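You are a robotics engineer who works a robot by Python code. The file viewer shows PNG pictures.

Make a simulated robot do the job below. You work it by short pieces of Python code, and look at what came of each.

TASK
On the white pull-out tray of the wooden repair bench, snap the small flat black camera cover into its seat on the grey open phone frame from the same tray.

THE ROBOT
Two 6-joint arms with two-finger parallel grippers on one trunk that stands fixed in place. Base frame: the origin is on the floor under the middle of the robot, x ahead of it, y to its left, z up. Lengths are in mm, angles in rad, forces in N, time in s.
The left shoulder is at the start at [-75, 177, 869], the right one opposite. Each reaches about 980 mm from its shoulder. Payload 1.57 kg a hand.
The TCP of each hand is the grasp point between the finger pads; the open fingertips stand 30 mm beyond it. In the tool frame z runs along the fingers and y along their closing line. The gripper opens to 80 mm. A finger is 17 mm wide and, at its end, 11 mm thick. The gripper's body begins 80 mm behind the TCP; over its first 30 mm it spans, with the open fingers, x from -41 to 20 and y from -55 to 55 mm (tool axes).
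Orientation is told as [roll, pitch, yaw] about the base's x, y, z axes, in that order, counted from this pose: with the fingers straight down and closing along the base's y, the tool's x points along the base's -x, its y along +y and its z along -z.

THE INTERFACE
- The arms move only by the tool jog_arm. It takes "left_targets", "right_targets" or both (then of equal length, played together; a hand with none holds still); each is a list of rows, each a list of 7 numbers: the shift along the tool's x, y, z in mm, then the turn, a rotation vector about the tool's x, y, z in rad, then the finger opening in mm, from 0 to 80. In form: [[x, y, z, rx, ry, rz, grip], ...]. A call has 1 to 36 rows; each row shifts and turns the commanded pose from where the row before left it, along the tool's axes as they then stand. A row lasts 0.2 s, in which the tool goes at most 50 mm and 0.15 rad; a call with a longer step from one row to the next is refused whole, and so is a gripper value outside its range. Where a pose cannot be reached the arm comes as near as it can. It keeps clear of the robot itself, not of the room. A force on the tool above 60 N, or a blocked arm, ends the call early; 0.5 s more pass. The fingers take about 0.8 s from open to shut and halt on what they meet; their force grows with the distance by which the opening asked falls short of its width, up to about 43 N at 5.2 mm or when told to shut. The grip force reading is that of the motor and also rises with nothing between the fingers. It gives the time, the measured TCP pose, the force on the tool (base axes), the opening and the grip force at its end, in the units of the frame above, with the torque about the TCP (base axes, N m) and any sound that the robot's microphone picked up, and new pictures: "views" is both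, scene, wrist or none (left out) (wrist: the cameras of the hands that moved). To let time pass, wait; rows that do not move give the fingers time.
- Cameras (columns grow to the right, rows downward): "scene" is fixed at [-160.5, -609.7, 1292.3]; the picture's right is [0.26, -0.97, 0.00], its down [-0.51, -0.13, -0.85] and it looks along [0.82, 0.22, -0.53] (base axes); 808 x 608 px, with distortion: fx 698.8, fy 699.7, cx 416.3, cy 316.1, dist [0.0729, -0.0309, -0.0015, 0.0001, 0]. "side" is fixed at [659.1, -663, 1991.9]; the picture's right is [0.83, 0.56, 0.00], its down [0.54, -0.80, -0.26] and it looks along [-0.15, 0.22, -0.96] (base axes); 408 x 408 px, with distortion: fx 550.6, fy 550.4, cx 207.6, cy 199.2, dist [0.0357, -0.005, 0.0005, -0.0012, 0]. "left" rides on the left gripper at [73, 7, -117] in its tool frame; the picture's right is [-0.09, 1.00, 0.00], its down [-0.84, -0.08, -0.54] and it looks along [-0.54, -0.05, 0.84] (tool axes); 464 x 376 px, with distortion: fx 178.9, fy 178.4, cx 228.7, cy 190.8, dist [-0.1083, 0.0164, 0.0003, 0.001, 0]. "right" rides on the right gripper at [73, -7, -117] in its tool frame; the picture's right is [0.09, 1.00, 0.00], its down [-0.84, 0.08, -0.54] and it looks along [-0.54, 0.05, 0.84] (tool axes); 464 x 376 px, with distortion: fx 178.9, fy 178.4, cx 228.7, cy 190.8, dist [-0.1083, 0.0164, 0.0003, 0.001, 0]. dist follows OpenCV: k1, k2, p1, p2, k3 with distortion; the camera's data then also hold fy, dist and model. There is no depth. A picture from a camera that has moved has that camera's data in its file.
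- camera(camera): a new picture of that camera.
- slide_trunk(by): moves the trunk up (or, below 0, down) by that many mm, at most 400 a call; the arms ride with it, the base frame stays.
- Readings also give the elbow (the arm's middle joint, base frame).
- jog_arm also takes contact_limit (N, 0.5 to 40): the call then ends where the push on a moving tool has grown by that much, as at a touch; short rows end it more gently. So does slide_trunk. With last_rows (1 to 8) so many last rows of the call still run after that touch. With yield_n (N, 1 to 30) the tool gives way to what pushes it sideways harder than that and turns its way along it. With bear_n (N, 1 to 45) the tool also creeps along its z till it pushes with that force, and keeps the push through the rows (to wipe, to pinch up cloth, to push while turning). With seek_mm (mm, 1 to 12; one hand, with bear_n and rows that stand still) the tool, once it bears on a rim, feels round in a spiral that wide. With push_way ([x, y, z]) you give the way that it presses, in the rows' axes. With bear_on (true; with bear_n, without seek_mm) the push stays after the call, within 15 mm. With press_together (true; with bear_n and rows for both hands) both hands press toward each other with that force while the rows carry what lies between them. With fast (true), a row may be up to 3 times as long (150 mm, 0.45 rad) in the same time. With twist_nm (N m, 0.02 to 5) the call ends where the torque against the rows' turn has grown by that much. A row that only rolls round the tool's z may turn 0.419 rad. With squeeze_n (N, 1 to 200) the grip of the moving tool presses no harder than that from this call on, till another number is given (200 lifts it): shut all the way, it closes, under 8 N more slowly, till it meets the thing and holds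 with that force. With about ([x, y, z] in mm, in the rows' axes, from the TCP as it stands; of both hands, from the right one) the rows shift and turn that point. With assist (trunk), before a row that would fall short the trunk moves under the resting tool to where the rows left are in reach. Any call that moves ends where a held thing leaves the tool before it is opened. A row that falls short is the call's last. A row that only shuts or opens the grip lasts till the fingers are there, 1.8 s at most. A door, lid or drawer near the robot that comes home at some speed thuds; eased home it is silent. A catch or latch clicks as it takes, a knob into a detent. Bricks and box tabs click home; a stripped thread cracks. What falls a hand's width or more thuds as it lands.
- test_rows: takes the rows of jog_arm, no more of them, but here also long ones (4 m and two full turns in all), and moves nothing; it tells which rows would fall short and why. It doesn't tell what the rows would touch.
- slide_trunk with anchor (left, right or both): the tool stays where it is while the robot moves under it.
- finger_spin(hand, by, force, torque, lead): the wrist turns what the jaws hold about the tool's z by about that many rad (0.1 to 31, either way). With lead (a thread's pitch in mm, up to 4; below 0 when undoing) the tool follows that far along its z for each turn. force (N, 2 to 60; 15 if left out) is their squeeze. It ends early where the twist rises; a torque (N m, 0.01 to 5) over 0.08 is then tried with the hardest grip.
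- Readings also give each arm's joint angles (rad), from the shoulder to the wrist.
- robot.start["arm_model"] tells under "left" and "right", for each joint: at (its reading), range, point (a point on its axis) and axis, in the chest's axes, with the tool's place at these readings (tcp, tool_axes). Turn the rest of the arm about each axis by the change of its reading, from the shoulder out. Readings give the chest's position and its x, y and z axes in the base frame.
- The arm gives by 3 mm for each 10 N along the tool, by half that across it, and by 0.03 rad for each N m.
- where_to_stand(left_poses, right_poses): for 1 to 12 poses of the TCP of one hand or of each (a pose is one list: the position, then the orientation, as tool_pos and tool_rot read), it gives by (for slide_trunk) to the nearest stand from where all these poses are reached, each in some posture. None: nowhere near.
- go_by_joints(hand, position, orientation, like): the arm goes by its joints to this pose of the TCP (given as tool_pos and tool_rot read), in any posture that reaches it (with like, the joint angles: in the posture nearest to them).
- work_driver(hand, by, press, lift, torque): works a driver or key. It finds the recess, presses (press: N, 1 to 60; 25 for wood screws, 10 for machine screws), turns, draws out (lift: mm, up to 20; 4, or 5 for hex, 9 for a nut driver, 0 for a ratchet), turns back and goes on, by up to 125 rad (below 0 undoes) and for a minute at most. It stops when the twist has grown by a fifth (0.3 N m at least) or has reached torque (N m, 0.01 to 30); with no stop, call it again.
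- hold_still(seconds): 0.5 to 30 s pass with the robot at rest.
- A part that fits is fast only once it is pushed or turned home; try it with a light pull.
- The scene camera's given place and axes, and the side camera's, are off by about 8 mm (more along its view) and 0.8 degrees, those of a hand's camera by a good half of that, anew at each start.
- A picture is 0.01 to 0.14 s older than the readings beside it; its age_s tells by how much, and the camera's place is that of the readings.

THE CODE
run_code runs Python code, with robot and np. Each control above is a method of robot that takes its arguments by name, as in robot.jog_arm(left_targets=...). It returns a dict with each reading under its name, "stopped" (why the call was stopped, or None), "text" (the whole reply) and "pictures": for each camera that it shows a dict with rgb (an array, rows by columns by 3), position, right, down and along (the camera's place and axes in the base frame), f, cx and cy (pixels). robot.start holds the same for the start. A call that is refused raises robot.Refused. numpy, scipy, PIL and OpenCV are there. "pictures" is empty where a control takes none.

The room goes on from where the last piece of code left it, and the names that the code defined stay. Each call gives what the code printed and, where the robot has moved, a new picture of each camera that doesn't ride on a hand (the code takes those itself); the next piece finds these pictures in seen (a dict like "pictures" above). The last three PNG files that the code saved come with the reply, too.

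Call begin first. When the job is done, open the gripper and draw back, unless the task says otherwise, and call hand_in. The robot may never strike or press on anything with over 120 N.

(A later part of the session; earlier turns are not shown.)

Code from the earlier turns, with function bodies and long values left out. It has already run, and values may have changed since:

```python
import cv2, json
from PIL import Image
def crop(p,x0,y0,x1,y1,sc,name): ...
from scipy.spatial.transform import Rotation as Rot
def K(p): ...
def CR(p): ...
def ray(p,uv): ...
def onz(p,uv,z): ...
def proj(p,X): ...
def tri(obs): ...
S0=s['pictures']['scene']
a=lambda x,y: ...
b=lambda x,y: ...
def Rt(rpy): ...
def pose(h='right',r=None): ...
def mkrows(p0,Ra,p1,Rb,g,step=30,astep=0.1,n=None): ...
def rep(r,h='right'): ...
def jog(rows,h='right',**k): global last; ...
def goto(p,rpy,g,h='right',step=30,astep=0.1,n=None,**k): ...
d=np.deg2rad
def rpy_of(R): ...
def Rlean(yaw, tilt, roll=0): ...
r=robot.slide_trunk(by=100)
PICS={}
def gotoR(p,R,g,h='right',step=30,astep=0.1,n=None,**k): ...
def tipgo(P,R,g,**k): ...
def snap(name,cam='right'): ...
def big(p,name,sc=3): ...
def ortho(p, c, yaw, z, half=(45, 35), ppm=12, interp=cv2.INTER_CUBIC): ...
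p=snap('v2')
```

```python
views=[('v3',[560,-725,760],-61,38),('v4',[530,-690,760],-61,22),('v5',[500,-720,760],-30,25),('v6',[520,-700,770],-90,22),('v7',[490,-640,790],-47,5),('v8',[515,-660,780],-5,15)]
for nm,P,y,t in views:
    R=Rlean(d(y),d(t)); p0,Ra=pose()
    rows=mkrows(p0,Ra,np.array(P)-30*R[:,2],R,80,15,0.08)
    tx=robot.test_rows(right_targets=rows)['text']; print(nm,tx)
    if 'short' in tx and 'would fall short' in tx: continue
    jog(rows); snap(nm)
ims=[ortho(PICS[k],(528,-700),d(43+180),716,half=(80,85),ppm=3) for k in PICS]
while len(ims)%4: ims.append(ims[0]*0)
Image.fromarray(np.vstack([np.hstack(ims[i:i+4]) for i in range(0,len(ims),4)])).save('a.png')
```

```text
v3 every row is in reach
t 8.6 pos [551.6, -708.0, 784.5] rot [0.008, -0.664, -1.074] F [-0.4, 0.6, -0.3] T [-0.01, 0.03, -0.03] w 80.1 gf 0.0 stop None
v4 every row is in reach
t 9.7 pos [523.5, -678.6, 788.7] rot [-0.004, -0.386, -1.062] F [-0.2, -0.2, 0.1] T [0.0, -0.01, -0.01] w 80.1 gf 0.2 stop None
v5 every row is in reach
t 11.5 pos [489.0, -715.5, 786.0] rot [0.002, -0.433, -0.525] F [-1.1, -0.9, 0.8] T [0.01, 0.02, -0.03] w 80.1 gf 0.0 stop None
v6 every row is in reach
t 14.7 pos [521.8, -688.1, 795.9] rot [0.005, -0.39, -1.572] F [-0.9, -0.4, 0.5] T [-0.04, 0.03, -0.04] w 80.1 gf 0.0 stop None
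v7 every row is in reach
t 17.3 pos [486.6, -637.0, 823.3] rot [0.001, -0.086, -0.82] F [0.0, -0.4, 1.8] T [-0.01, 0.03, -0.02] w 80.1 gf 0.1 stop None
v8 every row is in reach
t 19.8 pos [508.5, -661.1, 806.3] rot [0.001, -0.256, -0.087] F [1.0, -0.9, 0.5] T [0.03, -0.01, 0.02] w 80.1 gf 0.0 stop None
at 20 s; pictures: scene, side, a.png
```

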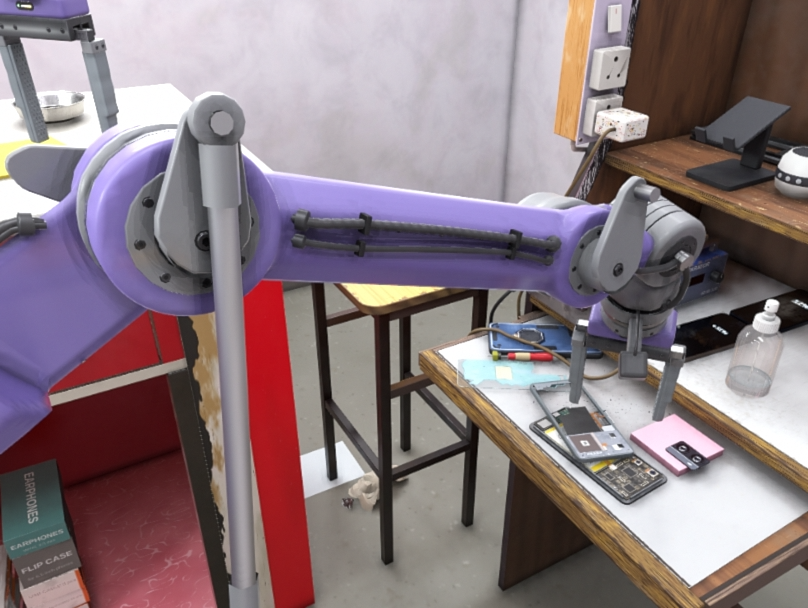

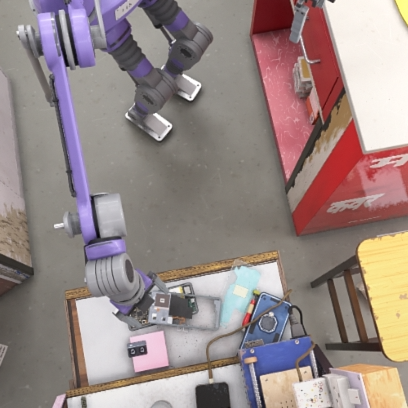

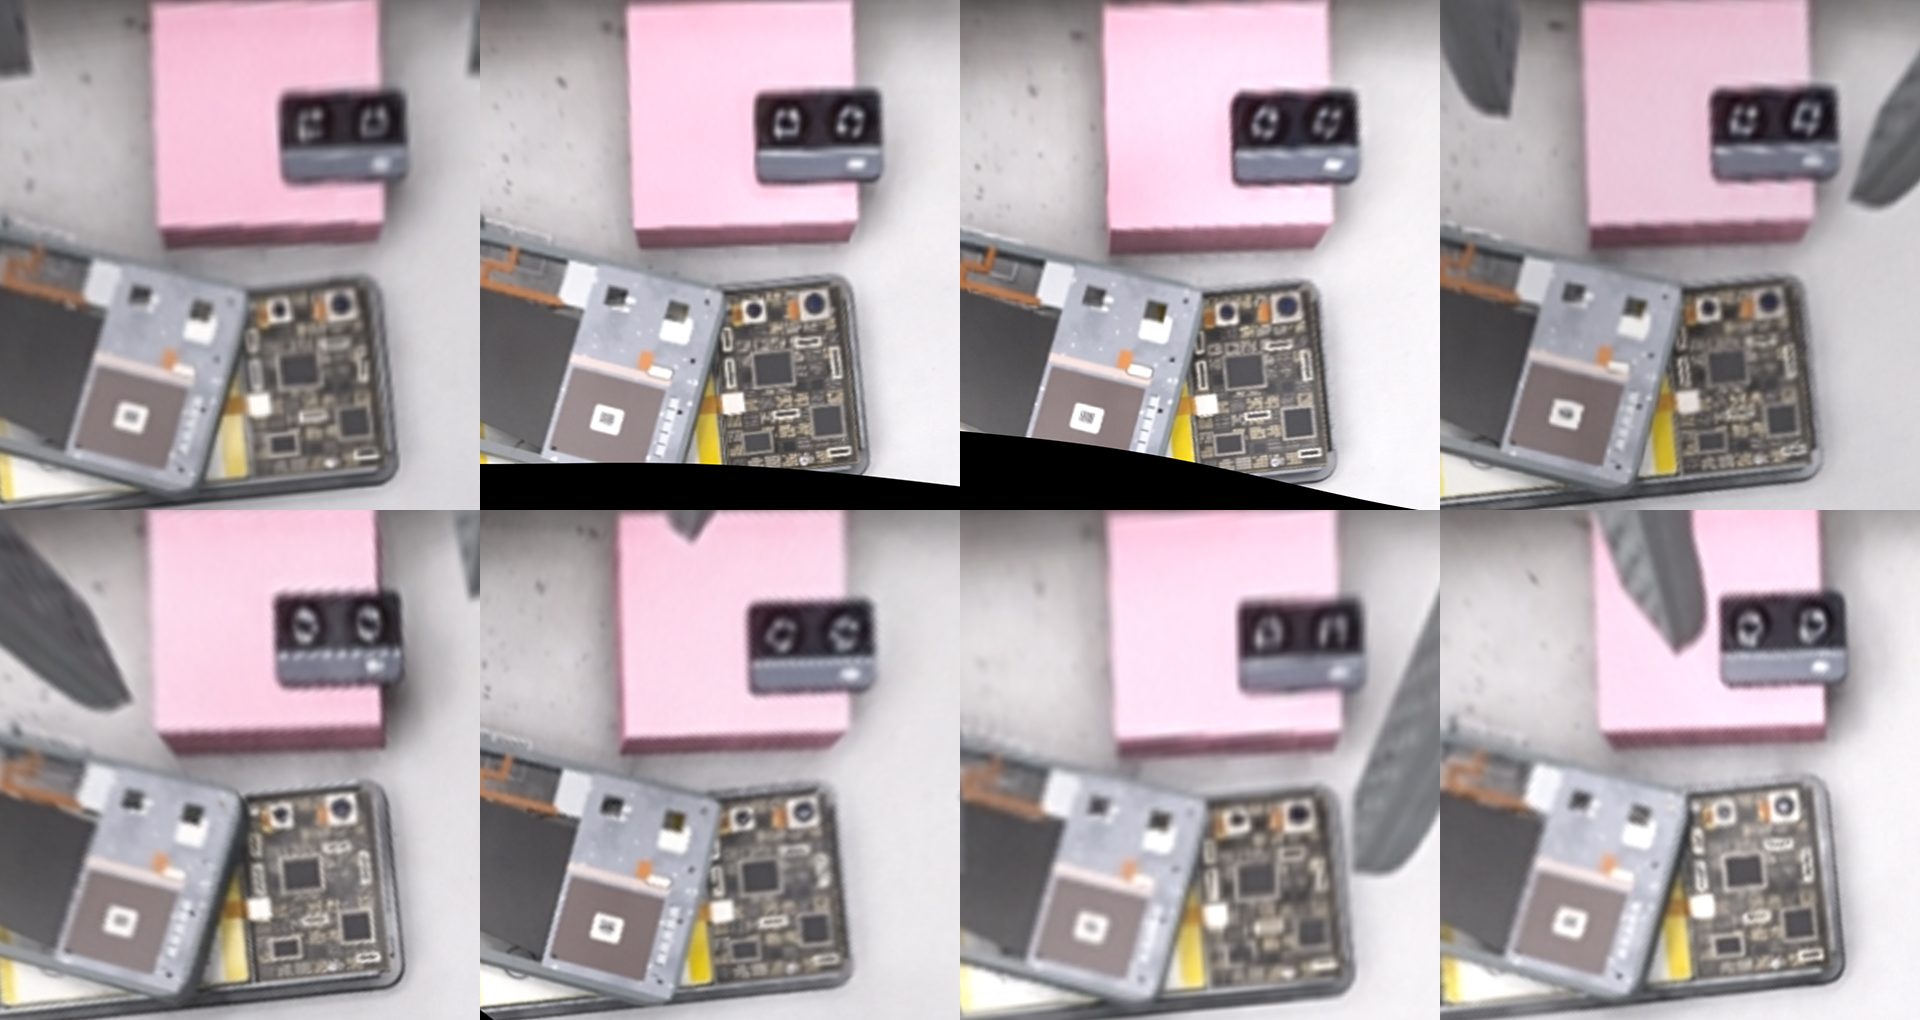

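```python
from scipy.optimize import least_squares
for k,p in PICS.items():
    print(k,p['tR'].T@(p['position']-p['tp']),np.round(Rot.from_matrix(p['tR'].T@CR(p)).as_rotvec(),4).tolist())
YW=d(223);C0=(528,-690);HALF=(90,100);PPM=4
def o2w(u,v,c=C0,yaw=YW,half=HALF,ppm=PPM,z=716):
    ex=np.array([np.cos(yaw),np.sin(yaw),0]);ey=np.array([-np.sin(yaw),np.cos(yaw),0])
    W,H=int(2*half[0]*ppm),int(2*half[1]*ppm)
    return np.array([c[0],c[1],z])+(u-W/2)/ppm*ex+(H/2-v)/ppm*ey
def match(P,ref='v4',z=716,rad=24,srch=18,thr=0.85):
    O={k:cv2.GaussianBlur(ortho(p,C0,YW,z,HALF,PPM),(0,0),1.5) for k,p in P.items()}
    g=cv2.cvtColor(O[ref],cv2.COLOR_RGB2GRAY)
    pts=cv2.goodFeaturesToTrack(g,150,0.01,22,blockSize=15)[:,0].astype(int)
    tr=[]
    for u,v in pts:
        m=rad+srch
        if u<m or v<m or u>=g.shape[1]-m or v>=g.shape[0]-m: continue
        T=O[ref][v-rad:v+rad+1,u-rad:u+rad+1]
        if (T.sum(2)==0).any(): continue
        t={}
        for k in P:
            Wd=O[k][v-m:v+m+1,u-m:u+m+1]
            c=cv2.matchTemplate(Wd,T,cv2.TM_CCOEFF_NORMED)
            _,mx,_,(x,y)=cv2.minMaxLoc(c)
            if mx<thr or x in(0,2*srch) or y in (0,2*srch): continue
            if (Wd[y:y+2*rad+1,x:x+2*rad+1].sum(2)==0).any(): continue
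            dx=.5*(c[y,x-1]-c[y,x+1])/(c[y,x-1]-2*c[y,x]+c[y,x+1]);dy=.5*(c[y-1,x]-c[y+1,x])/(c[y-1,x]-2*c[y,x]+c[y+1,x])
            t[k]=proj(P[k],o2w(u+x+dx-srch,v+y+dy-srch,z=z))[0]
        if len(t)>=5: tr.append((o2w(u,v,z=z),t))
    return tr
def adj(p,he,dv=np.zeros(6)):
    q=dict(p);R=CR(p);pos=p['position']+R@he[:3];R=R@Rot.from_rotvec(he[3:]).as_matrix()
    # per-view error about the TCP
    Q=Rot.from_rotvec(dv[3:]).as_matrix();pos=p['tp']+Q@(pos-p['tp'])+dv[:3];R=Q@R
    q['position']=pos;q['right'],q['down'],q['along']=R.T;return q
def BA(tr,P,sp=0.3,sr=0.002):
    ks=list(P);n=len(tr)
    idx={k:[i for i,(X,t) in enumerate(tr) if k in t] for k in ks}
    uv={k:np.array([tr[i][1][k] for i in idx[k]]) for k in ks}
    def f(x):
        he=x[:6];dv=x[6:6+6*len(ks)].reshape(-1,6);X=x[6+6*len(ks):].reshape(-1,3)
        r=[he[:3]/4,he[3:]/0.008,(dv[:,:3]/sp).ravel(),(dv[:,3:]/sr).ravel()]
        for j,k in enumerate(ks):
            if idx[k]: r.append(((proj(adj(P[k],he,dv[j]),X[idx[k]])-uv[k])/0.25).ravel())
        return np.concatenate(r)
    x0=np.concatenate([np.zeros(6+6*len(ks)),np.array([X for X,t in tr]).ravel()])
    o=least_squares(f,x0,loss='soft_l1',x_scale='jac',max_nfev=30)
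    x=o.x;cov=np.linalg.inv(o.jac.T@o.jac)
    print('he',x[:3],x[3:6]*1000,'sd',np.sqrt(np.diag(cov))[:6]*[1,1,1,1e3,1e3,1e3],'med res px',np.median(abs(o.fun[6+6*len(ks):]))*.25)
    dv=x[6:6+6*len(ks)].reshape(-1,6);print(dv*[1,1,1,1e3,1e3,1e3])
    return x[:6],{k:adj(P[k],x[:6],dv[j]) for j,k in enumerate(ks)},x[6+6*len(ks):].reshape(-1,3)
tr=match(PICS);print(len(tr))
HE,AP,XX=BA(tr,PICS)
im=ortho(AP['v4'],C0,YW,716,HALF,6).copy()
ex=np.array([np.cos(YW),np.sin(YW),0]);ey=np.array([-np.sin(YW),np.cos(YW),0])
for X in XX:
    u=int((X-[*C0,0])@ex*6+HALF[0]*6);v=int(HALF[1]*6-(X-[*C0,0])@ey*6)
    cv2.circle(im,(u,v),3,(255,0,0),-1);cv2.putText(im,'%.1f'%(X[2]-700),(u+3,v),0,0.5,(0,255,0),1)
Image.fromarray(im).save('a.png')
```

```text
v1 [  73.06   -7.33 -118.22] [-0.4639, -0.422, 1.4383]
v2 [  73.8    -5.85 -119.15] [-0.4627, -0.4264, 1.4353]
v3 [  72.56   -6.6  -118.3 ] [-0.4622, -0.4235, 1.4331]
v4 [  71.79   -6.08 -117.23] [-0.4634, -0.4236, 1.4341]
v5 [  70.99   -6.29 -118.65] [-0.463, -0.4223, 1.4342]
v6 [  72.98   -7.04 -118.91] [-0.4629, -0.4233, 1.4353]
v7 [  73.78   -7.52 -117.28] [-0.4613, -0.4244, 1.4359]
v8 [  72.83   -7.25 -118.82] [-0.4631, -0.4227, 1.434]
96
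he [0.22 1.95 2.29] [-3.48  4.66 -1.53] sd [0.69 1.78 0.88 2.68 3.58 3.44] med res px 0.0625159209256907
[[ 1.27  0.32 -0.4  -0.38 -0.8   2.  ]
 [ 0.73 -0.07 -0.26  0.18 -0.69  0.61]
 [ 0.02 -0.52  0.14  1.28 -0.14 -0.51]
 [-0.93  0.1   0.01 -1.02  0.45 -1.43]
 [-0.49 -0.06 -0.79  0.14  0.37  0.14]
 [ 0.08  0.34  0.58 -0.42 -0.11 -1.04]
 [ 0.58 -0.49  0.22  0.34 -0.62  1.27]
 [-0.14 -0.2   0.2  -0.94  0.94 -0.17]]
at 20 s; pictures: a.png
```

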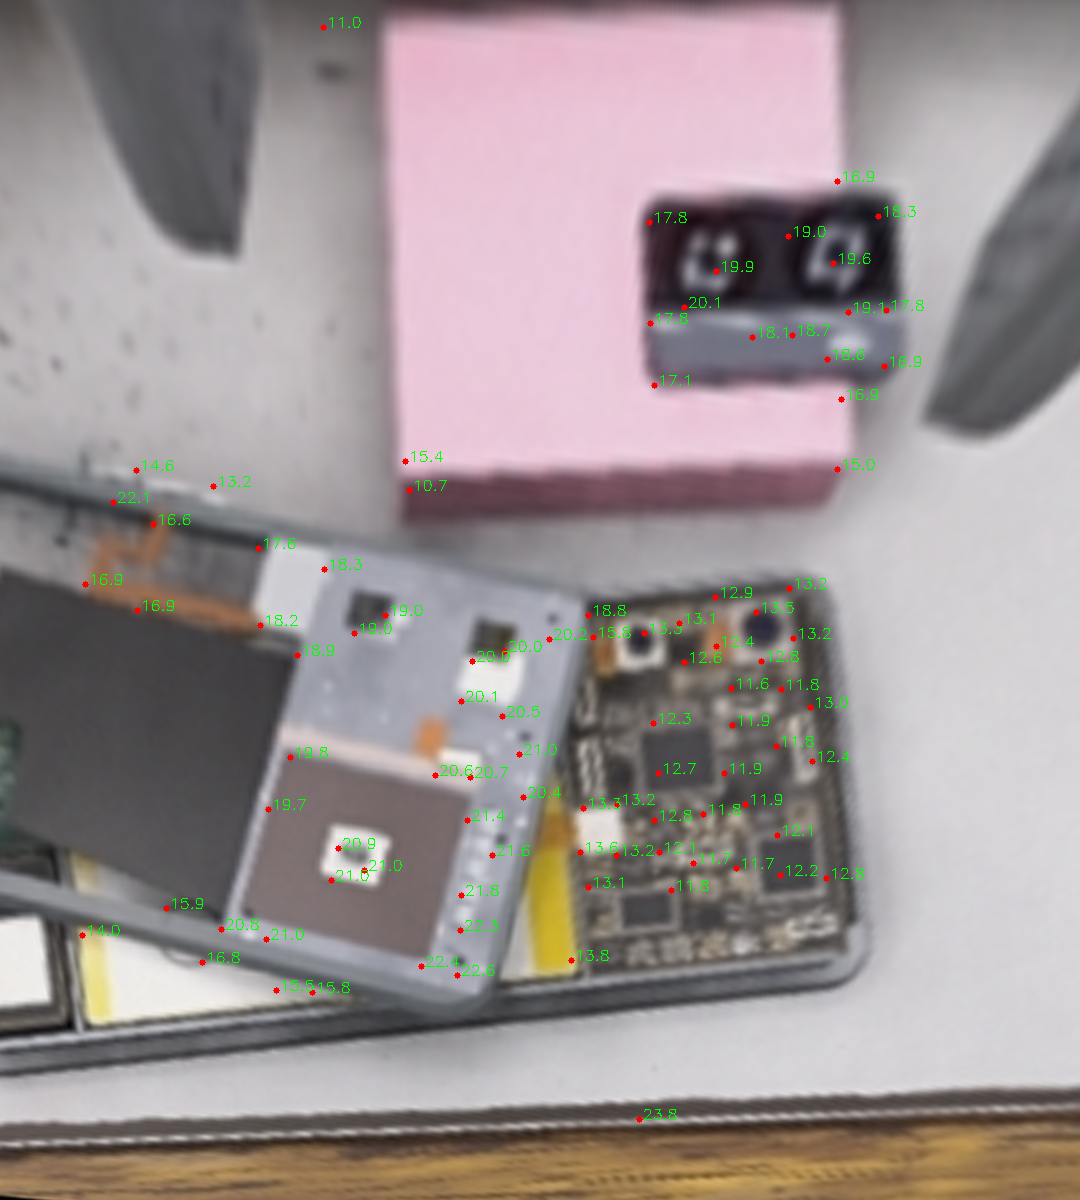

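```python
def orthoF(p,O,E,half,ppm,interp=cv2.INTER_CUBIC):
    W,H=int(2*half[0]*ppm),int(2*half[1]*ppm)
    u,v=np.meshgrid((np.arange(W)-W/2)/ppm,(H/2-np.arange(H))/ppm)
    X=np.array(O,float)+u[...,None]*E[:,0]+v[...,None]*E[:,1]
    cc=(X-p['position'])@CR(p); x=cc[...,0]/cc[...,2];y=cc[...,1]/cc[...,2]
    k1,k2,p1,p2,k3=p['dist'];r2=x*x+y*y;f=1+k1*r2+k2*r2*r2
    mx=(x*f+2*p1*x*y+p2*(r2+2*x*x))*p['f']+p['cx'];my=(y*f+p1*(r2+2*y*y)+2*p2*x*y)*p['fy']+p['cy']
    return cv2.remap(p['rgb'],mx.astype('f4'),my.astype('f4'),interp)
def frameE(yaw,n):
    n=np.array(n,float)/np.linalg.norm(n);x=np.array([np.cos(yaw),np.sin(yaw),0]);x[2]=-(x@n)/n[2];x/=np.linalg.norm(x);return np.array([x,np.cross(n,x),n]).T
def grid(im,half,ppm,st=5):
    im=im.copy();H,W=im.shape[:2];ov=im.copy()
    for x in np.arange(-(half[0]//st)*st,half[0],st):
        u=int(round(W/2+x*ppm));cv2.line(ov,(u,0),(u,H),(0,255,0),1);cv2.putText(im,'%d'%x,(u+2,12),0,0.45,(255,0,0),1)
    for y in np.arange(-(half[1]//st)*st,half[1],st):
        v=int(round(H/2-y*ppm));cv2.line(ov,(0,v),(W,v),(0,255,0),1);cv2.putText(im,'%d'%y,(2,v-2),0,0.45,(255,0,0),1)
    return cv2.addWeighted(im,.75,ov,.25,0)
U=(XX-[*C0,0])@ex*6+HALF[0]*6;V=HALF[1]*6-(XX-[*C0,0])@ey*6
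poly=np.array([(310,560),(560,600),(480,990),(240,930)],'f4')
m=np.array([cv2.pointPolygonTest(poly,(float(u),float(v)),False)>=0 for u,v in zip(U,V)])
A=np.c_[XX[m,:2]-[528,-673],np.ones(m.sum())];co=np.linalg.lstsq(A,XX[m,2],rcond=None)[0];print(co*[1000,1000,1],(A@co-XX[m,2]).std())
nS=np.array([-co[0],-co[1],1]);ES=frameE(d(209),nS);OS=np.array([528,-673,co[2]])
def comp(ks,O,E,half,ppm,P=None):
    P=P or AP
    return np.mean([orthoF(P[k],O,E,half,ppm,cv2.INTER_LANCZOS4).astype(float) for k in ks],0).astype('u1')
Image.fromarray(grid(comp(['v2','v3','v4','v5','v6'],OS,ES,(35,30),18),(35,30),18)).save('a.png')
EC=frameE(d(223),[0,0,1]);OC=np.array([528,-755,718.5])
Image.fromarray(grid(comp(['v2','v3','v4','v5','v6'],OC,EC,(35,30),18),(35,30),18)).save('b.png')
Image.fromarray(orthoF(AP['v3'],OS,ES,(45,35),14,cv2.INTER_LANCZOS4)).save('c.png')
```

```text
[-61.26  14.74 720.  ] 0.11781957523497852
at 20 s; pictures: a.png, b.png, c.png
```

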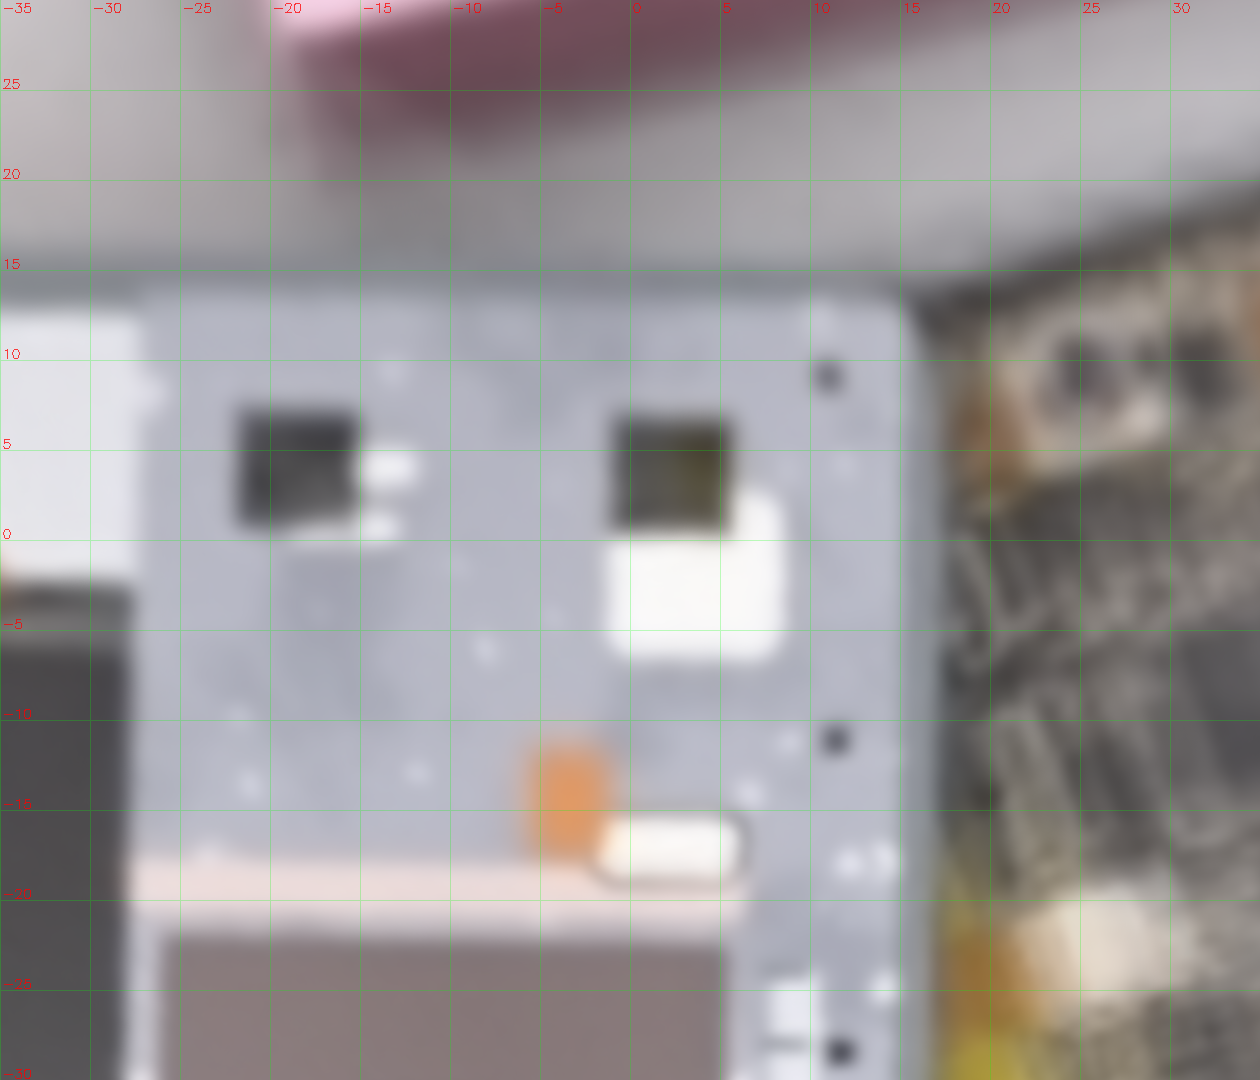

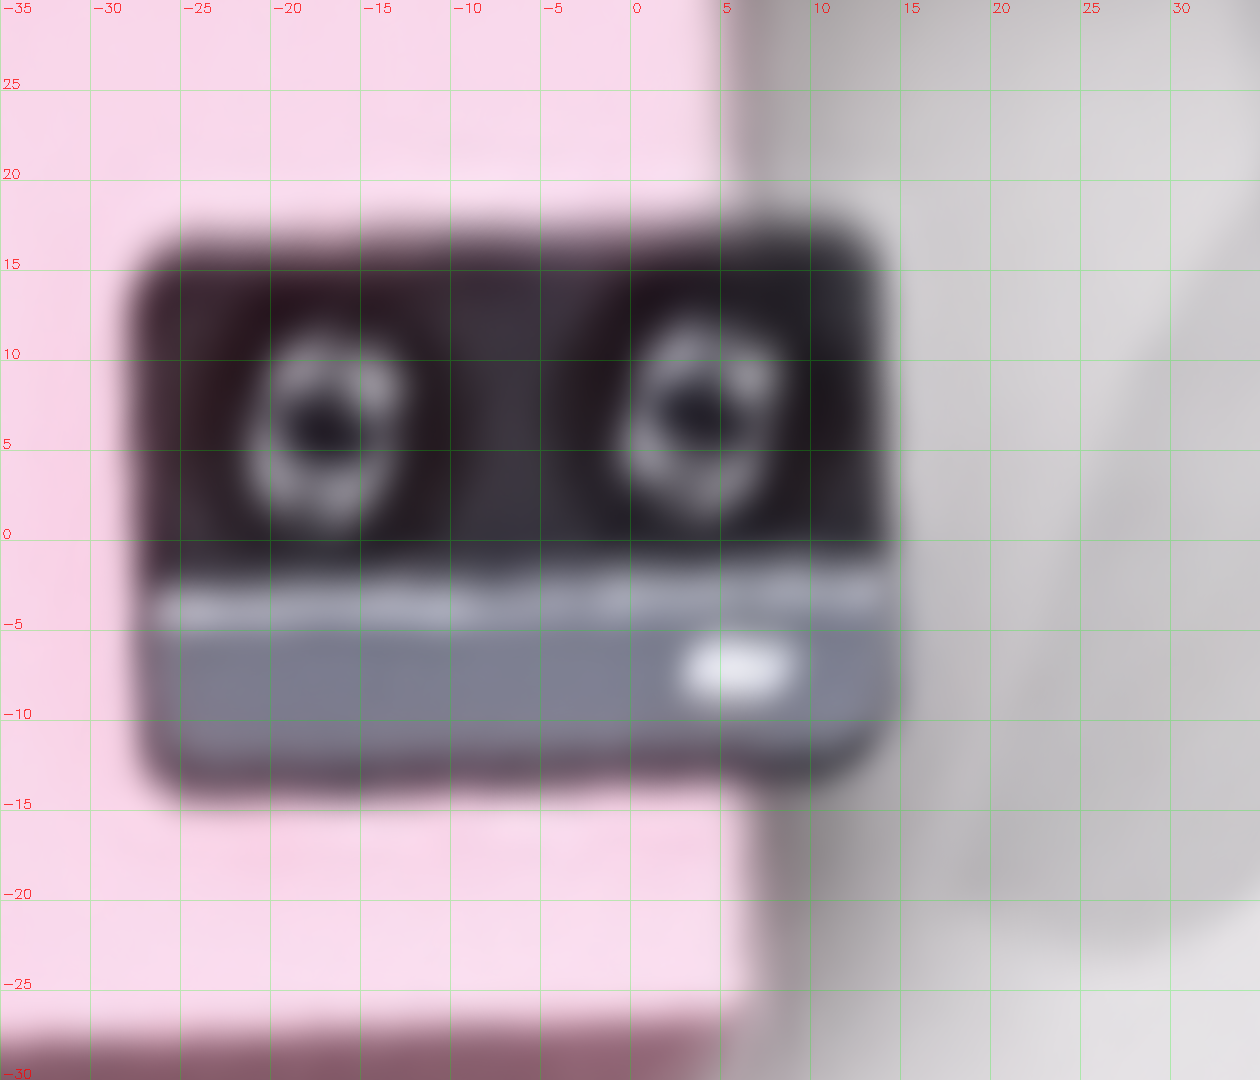

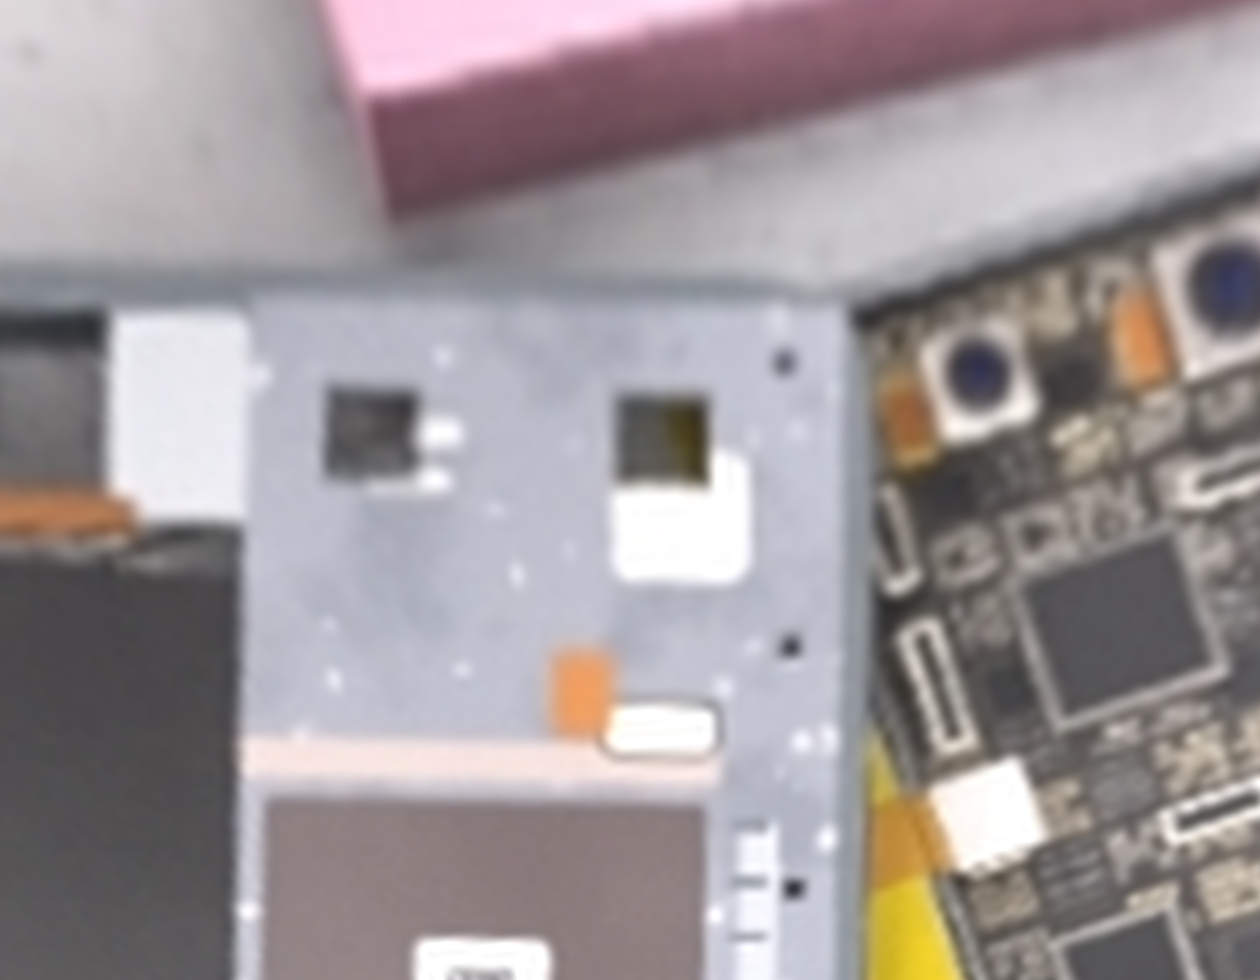

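```python
crop(S0,160,220,350,390,6,'a.png')
print(robot.camera(camera='right').keys())
print(robot.camera(camera='right')['text'])
r=robot.hold_still(seconds=0.5);rep(r);last=r
p=snap('tmp');print(p['tR'].T@(p['position']-p['tp']),np.round(Rot.from_matrix(p['tR'].T@CR(p)).as_rotvec(),4).tolist());del PICS['tmp']
```

```text
dict_keys(['stopped', 'text', 'taken', 'pictures'])
taken
t 20.3 pos [508.1, -660.9, 806.6] rot [0.001, -0.256, -0.089] F [-1.0, 0.0, 0.2] T [0.0, -0.03, 0.02] w 80.1 gf 0.1 stop None
[  72.75   -7.34 -118.7 ] [-0.4635, -0.4225, 1.4337]
at 20 s; pictures: scene, side, a.png
```

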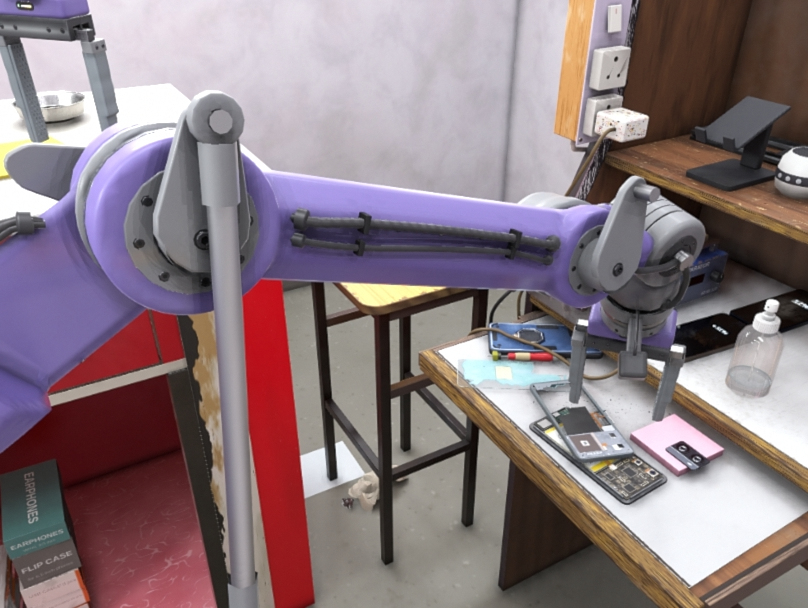

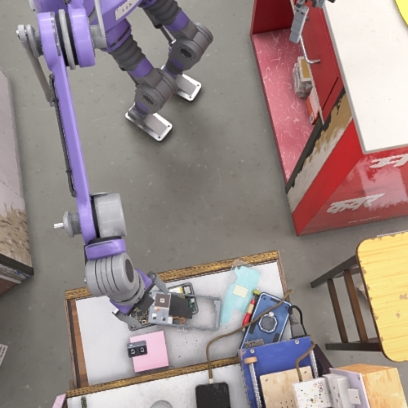

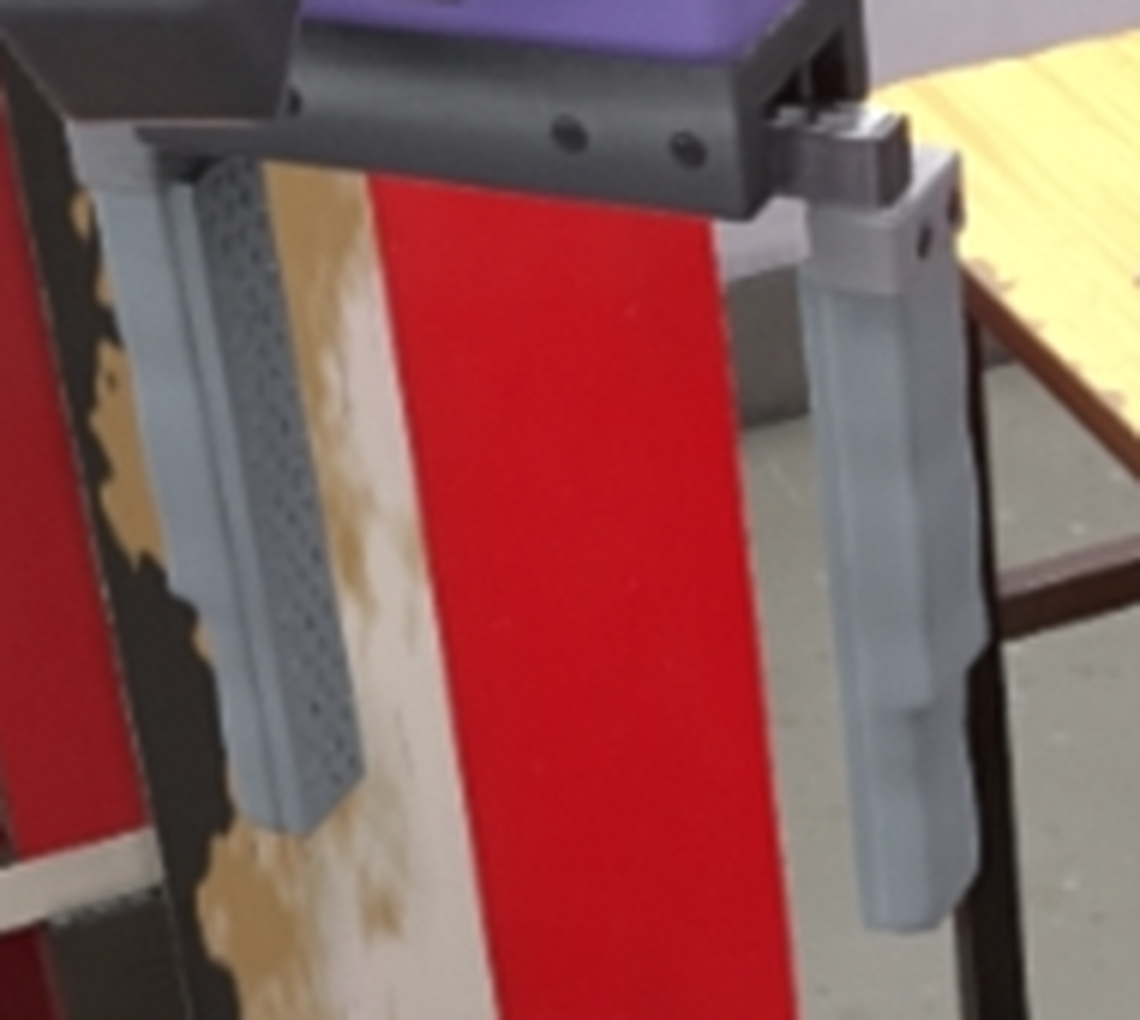

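```python
RC0=Rot.from_rotvec([-0.463,-0.4232,1.4345]).as_matrix();TC0=np.array([72.7,-6.7,-118.4])
def fromtool(p):
    q=dict(p);q['position']=p['tp']+p['tR']@TC0;q['right'],q['down'],q['along']=(p['tR']@RC0).T;return q
HE2,AP2,XX2=BA(tr,{k:fromtool(p) for k,p in PICS.items()})
print((XX2-XX).mean(0))
```

```text
he [ 0.64 -1.02  2.3 ] [-0.76 -1.34  3.93] sd [0.72 1.4  0.83 2.58 3.29 3.3 ] med res px 0.060508647049431374
[[ 0.46  0.38 -0.08  1.22 -2.55  0.38]
 [ 0.17  0.79 -0.01 -0.76 -0.72 -0.75]
 [-0.07 -0.33 -0.1   0.25  2.28  0.32]
 [ 0.34 -0.66 -0.5  -1.08 -0.23 -0.26]
 [-0.15 -0.3  -0.02 -0.16 -0.5   0.53]
 [-0.22  0.46  1.2  -0.    0.34 -0.89]
 [-0.15 -0.31 -0.12  2.1   0.86  0.01]
 [-0.13  0.18  0.79 -0.65  0.17  0.02]]
[-0.44 -0.12 -5.46]
at 20 s; pictures: none, as the robot has not moved
```

```python
print(np.median(XX2-XX,0))
def settle(t=0.5):
    global last
    last=robot.hold_still(seconds=t);rep(last);return last
tipgo([515,-700,775],Rlean(d(-45.3),d(31)),80,step=15,astep=0.08)
tipgo([532,-752,745],Rlean(d(-45.3),d(31)),80,step=10)
settle();f80=snap('g1')
FP={80:(f80,last['right_gripper_width'])}
for g in (56,42,10):
    jog([[0,0,0,0,0,0,g]]*4);FP[g]=(robot.camera(camera='right')['pictures']['right'],last['right_gripper_width'])
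jog([[0,0,0,0,0,0,56]]*4)
ims=[np.array(Image.fromarray(FP[g][0]['rgb']).crop((160,140,300,200)).resize((1400,600),Image.BICUBIC)) for g in FP]
Image.fromarray(np.vstack(ims[:2])).save('a.png');Image.fromarray(np.vstack(ims[2:])).save('b.png')
print(f80['tR'].T@(f80['position']-f80['tp']))
```

```text
[-0.52 -0.03 -5.5 ]
t 22.7 pos [503.6, -688.2, 801.1] rot [0.002, -0.543, -0.795] F [-0.1, 0.3, 0.5] T [-0.01, 0.03, -0.02] w 80.1 gf 0.1 stop None
t 24.5 pos [521.6, -740.8, 770.7] rot [0.0, -0.541, -0.793] F [0.3, 0.0, -0.7] T [0.0, 0.02, -0.01] w 80.1 gf 0.1 stop None
t 25.0 pos [521.4, -740.6, 771.0] rot [0.0, -0.542, -0.791] F [0.2, 0.0, 0.6] T [0.02, 0.01, 0.0] w 80.1 gf 0.1 stop None
t 26.4 pos [521.5, -740.4, 770.5] rot [0.001, -0.543, -0.786] F [-0.3, 0.1, 0.8] T [0.01, 0.0, 0.0] w 56.0 gf 0.0 stop None
t 27.6 pos [521.5, -740.4, 770.5] rot [0.001, -0.543, -0.786] F [-0.4, -0.4, 0.2] T [-0.01, 0.02, -0.01] w 42.0 gf 0.0 stop None
t 29.0 pos [521.5, -740.4, 770.5] rot [0.001, -0.543, -0.786] F [-0.1, -0.3, 0.4] T [-0.01, 0.03, -0.02] w 10.1 gf 0.0 stop None
t 30.6 pos [521.5, -740.4, 770.5] rot [0.001, -0.543, -0.786] F [0.6, 0.0, 0.9] T [0.01, 0.0, -0.01] w 56.0 gf 0.0 stop None
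[  71.6    -7.4  -118.29]
at 31 s; pictures: scene, side, a.png, b.png
```

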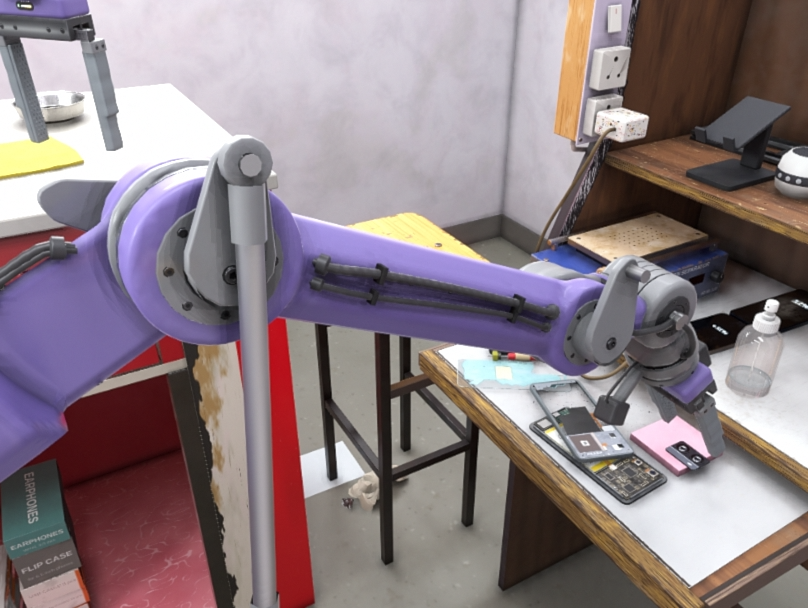

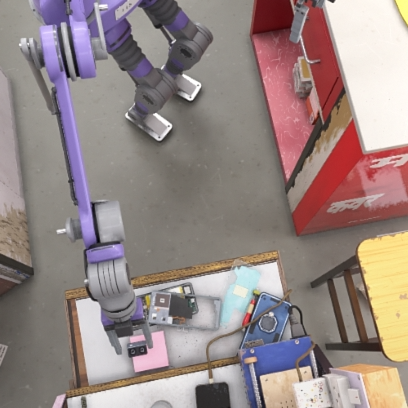

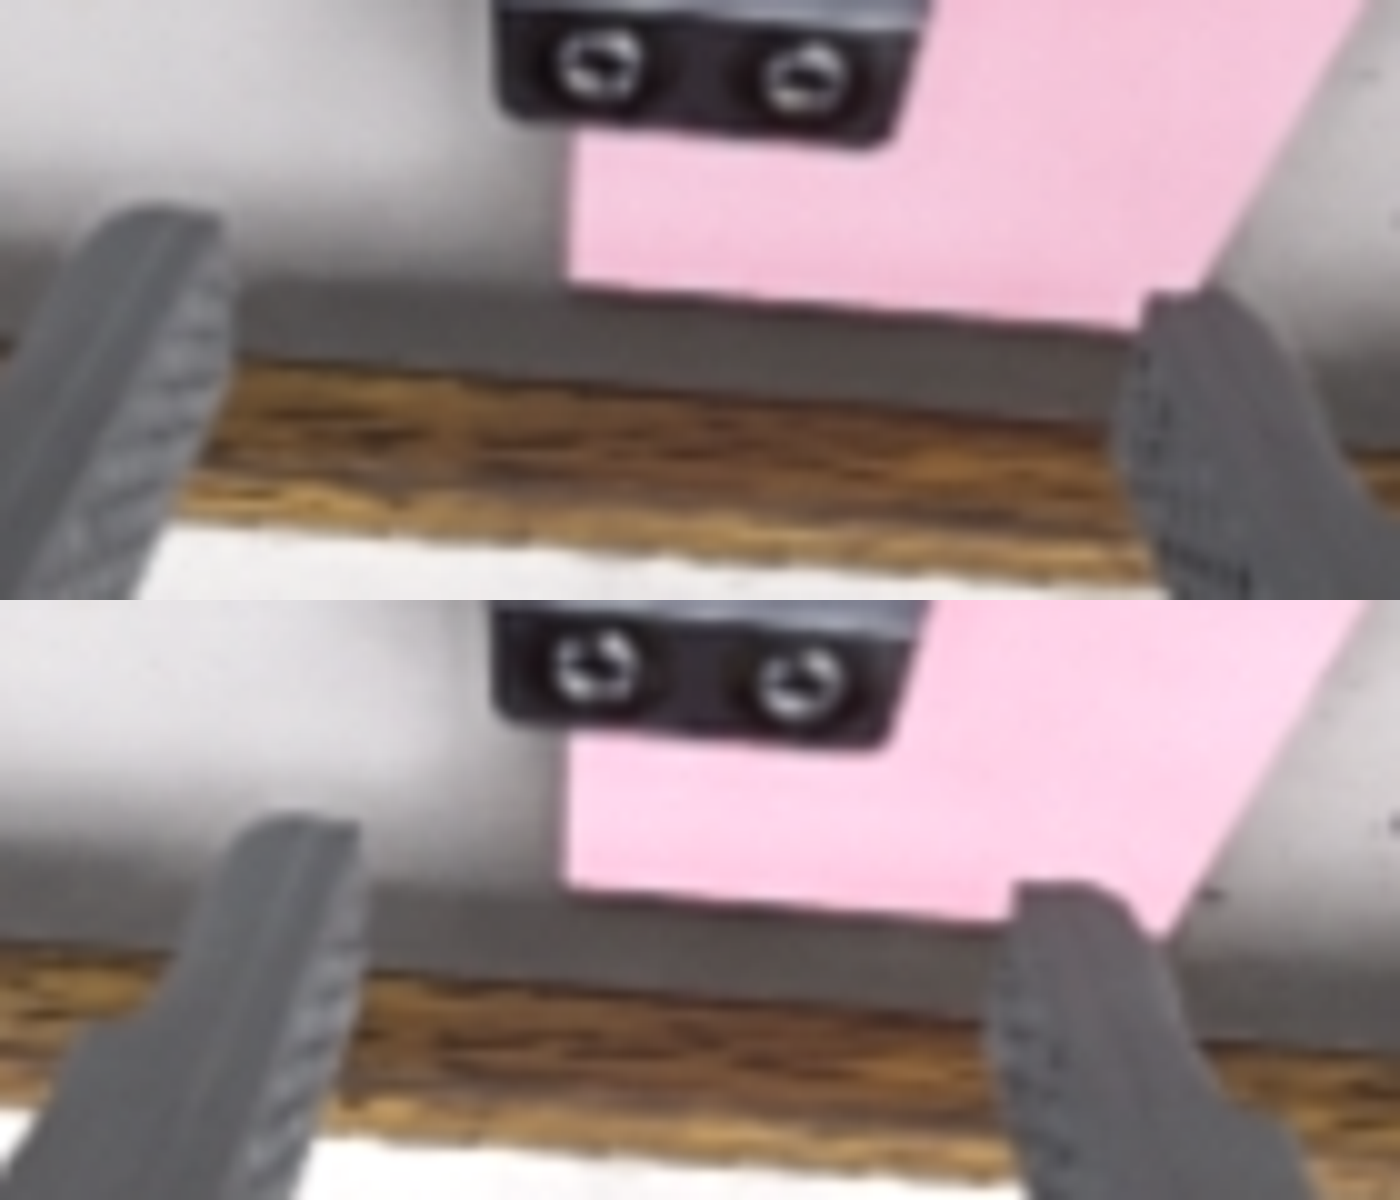

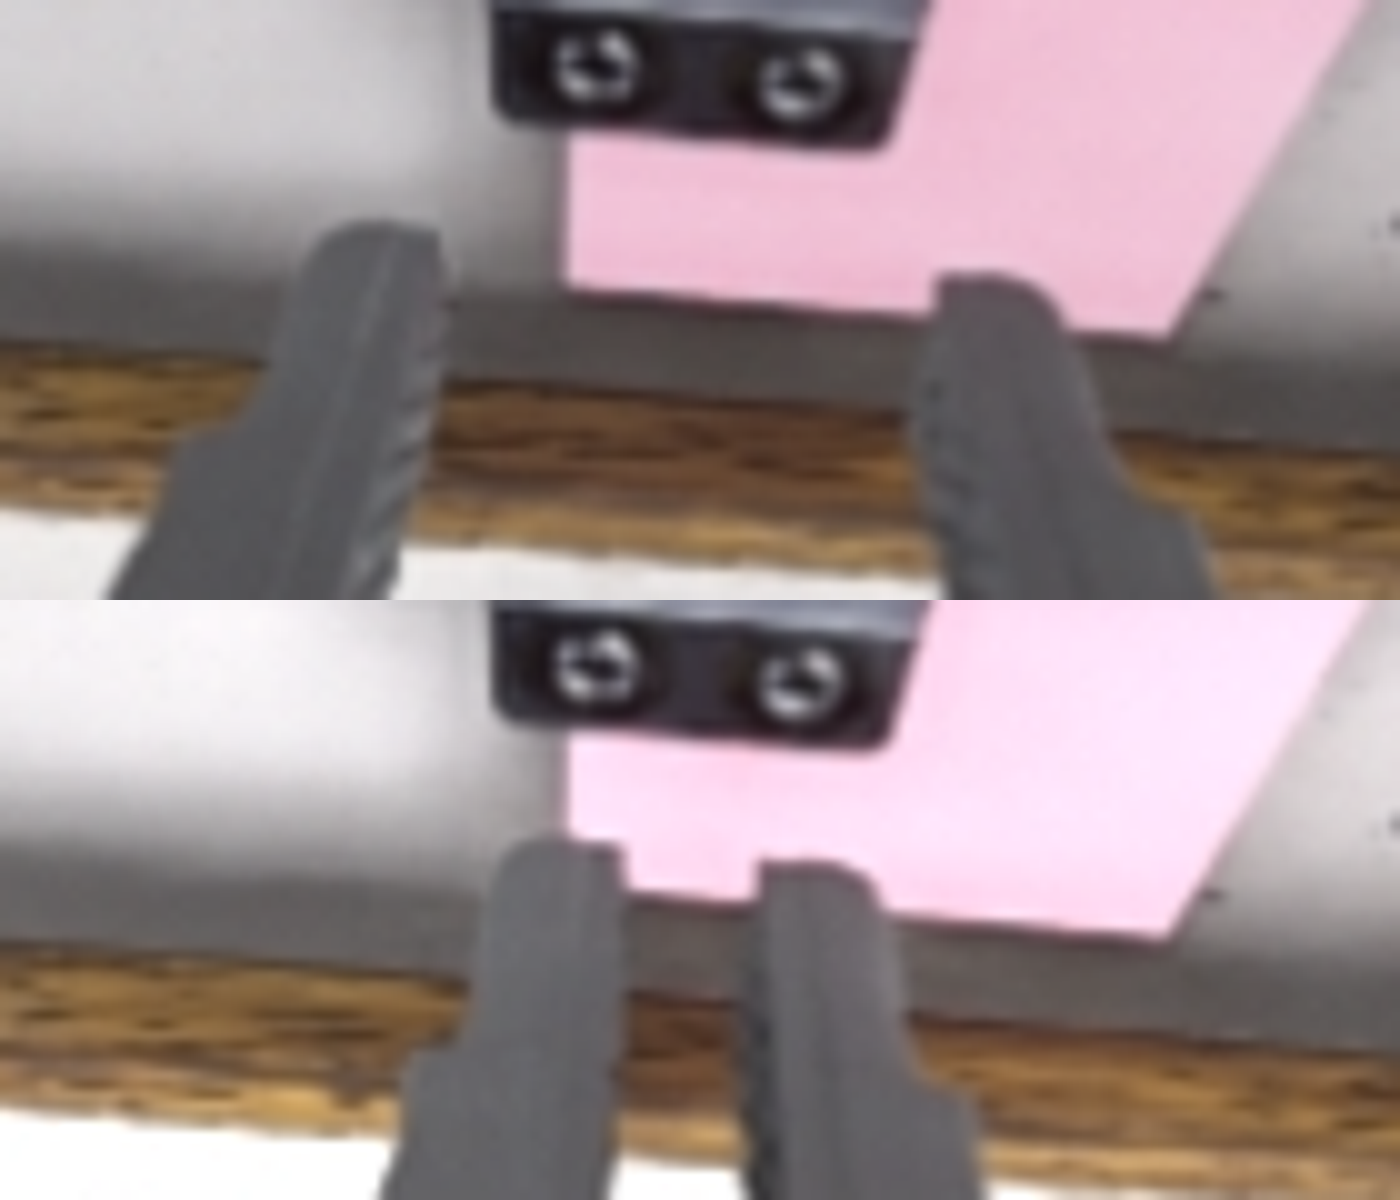

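```python
c10=lambda x,y:np.array([160+x/10-.5,140+y/10-.5])
FO=[(80.1,c10(219,212),c10(1147,292)),(56,c10(358,222),c10(1015,282)),(42,c10(438,231),c10(937,274)),(10.1,c10(623,247),c10(757,259))]
base=dict(PICS['v1'])
def camT(he):
    q=dict(base);q['position']=TC0+RC0@he[:3];q['right'],q['down'],q['along']=(RC0@Rot.from_rotvec(he[3:6]).as_matrix()).T;return q
def ff(x):
    q=camT(x);r=[x[:3]/3,(x[3:6]-(HE[3:]+HE2[3:])/2)/0.004]
    for g,L,Rr in FO: r.append(((proj(q,[[8.5,-g/2-x[6],30],[8.5,g/2+x[6],30]])-[L,Rr])/.2).ravel())
    return np.concatenate(r)
o=least_squares(ff,np.zeros(7));print(o.x*[1,1,1,1e3,1e3,1e3,1],o.fun[6:]*.2)
HF=o.x[:6];CT=camT(HF)
def tool_from_cam(q):
    R=CR(q)@CR(CT).T;return q['position']-R@CT['position'],R
# locate a picture against the map
def pnp(p,pts,refs,P,init=None,n=(0,0,1),rad=5,srch=4.5,ppm=4,verbose=True):
    q=init or adj(p,HE);E=frameE(YW,n)
    for it in range(2):
        X=[];uv=[]
        for x in pts:
            u=proj(q,x)[0]
            if not(8<u[0]<456 and 8<u[1]<250): continue
            T=np.mean([orthoF(P[k],x,E,(rad,rad),ppm).astype('f4') for k in refs],0)
            if (T.sum(2)<5).any(): continue
            T=cv2.GaussianBlur(T,(0,0),1.2)
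            Wd=cv2.GaussianBlur(orthoF(q,x,E,(rad+srch,rad+srch),ppm).astype('f4'),(0,0),1.2)
            c=cv2.matchTemplate(Wd,T,cv2.TM_CCOEFF_NORMED);_,mx,_,(a_,b_)=cv2.minMaxLoc(c);N=c.shape[0]-1
            if mx<.85 or a_ in(0,N) or b_ in(0,N): continue
            dx=.5*(c[b_,a_-1]-c[b_,a_+1])/(c[b_,a_-1]-2*c[b_,a_]+c[b_,a_+1]);dy=.5*(c[b_-1,a_]-c[b_+1,a_])/(c[b_-1,a_]-2*c[b_,a_]+c[b_+1,a_])
            X.append(x);uv.append(proj(q,x+E[:,0]*(a_+dx-N/2)/ppm-E[:,1]*(b_+dy-N/2)/ppm)[0])
        X=np.array(X);uv=np.array(uv);q0=q
        f=lambda v:np.concatenate([((proj(adj(q0,np.zeros(6),v),X)-uv)/.2).ravel(),v[:3]/3,v[3:]/.008])
        o=least_squares(f,np.zeros(6),loss='cauchy',x_scale=[1,1,1,.01,.01,.01]);q=adj(q0,np.zeros(6),o.x)
    if verbose: print('pnp n',len(X),'med',round(np.median(abs(o.fun[:-6]))*.2,3))
    return q
good=[i for i,(X,t) in enumerate(tr) if max(np.linalg.norm(proj(AP[k],XX[i])[0]-t[k]) for k in t)<0.6]
print(len(good));MP=XX[good];REFS=['v2','v4','v3']
q=pnp(f80,MP,REFS,AP);tp,tR=tool_from_cam(q);print(tp,rpy_of(tR),f80['tp'],rpy_of(f80['tR']))
for k in AP:
    tp,tR=tool_from_cam(AP[k]);print(k,tp-PICS[k]['tp'],Rot.from_matrix(tR@PICS[k]['tR'].T).as_rotvec()*1000)
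```

```text
[ 0.67 -3.55  4.05 -1.24  3.09 -1.89  0.87] [ 0.09  0.1   0.06  0.13  0.    0.2  -0.01 -0.11  0.05 -0.05 -0.01 -0.03 -0.15 -0.11 -0.02 -0.14]
79
pnp n 70 med 0.088
[ 522.89 -742.01  778.06] [0.0016512587949435997, -0.5464014301130056, -0.794228457157854] [ 521.4 -740.6  771. ] [0.0, -0.542, -0.7910000000000001]
v1 [ 2.03 -1.2   5.  ] [ 1.78 -5.21  1.08]
v2 [1.19 0.4  6.04] [-2.77 -3.39 -0.41]
v3 [ 0.35 -0.81  6.18] [-0.68 -0.6   1.25]
v4 [ 1.32 -2.34  5.09] [-2.69 -1.88 -0.02]
v5 [ 2.45 -1.05  5.93] [ 0.64 -1.72  2.01]
v6 [-0.21 -1.09  6.71] [-2.47 -1.89 -0.56]
v7 [ 1.56 -3.    3.9 ] [-0.62 -2.02  0.1 ]
v8 [ 2.2  -0.76  6.02] [ 0.44 -1.06  1.44]
at 31 s; pictures: none, as the robot has not moved
```

```python
def locate(name,pts=None):
    p=snap(name);q=pnp(p,MP if pts is None else pts,REFS,AP);q['mp'],q['mR']=tool_from_cam(q);LOC[name]=q
    print('map tool',q['mp'],np.round(np.rad2deg(rpy_of(q['mR'])),2),'corner',q['mp']+q['mR']@[8.5,0,30],'map-read',q['mp']-p['tp']);return q
LOC={}
def zoom(q,X,name,w=45,h=30,sc=14):
    u=proj(q,X)[0].round().astype(int);crop(q,u[0]-w,u[1]-h,u[0]+w,u[1]+h,sc,name)
CC=OC+EC@[-6.6,2,0]
tipgo([545,-762,738],Rlean(d(-45.3),d(44)),70,step=8,astep=0.05)
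settle();q=locate('g2');zoom(q,CC,'a.png');big(q,'b.png',2)
```

```text
t 31.9 pos [529.6, -748.7, 760.3] rot [-0.003, -0.762, -0.793] F [-0.7, 1.4, -0.2] T [0.01, 0.01, 0.02] w 70.0 gf 0.0 stop None
t 32.4 pos [529.4, -748.7, 760.3] rot [-0.003, -0.762, -0.793] F [0.3, 0.4, 0.7] T [-0.03, -0.01, 0.0] w 70.0 gf 0.0 stop None
pnp n 60 med 0.149
map tool [ 531.13 -748.7   766.99] [  0.04 -44.04 -45.54] corner [ 541.47 -759.2   739.52] map-read [1.73 0.   6.69]
at 32 s; pictures: scene, side, a.png, b.png
```

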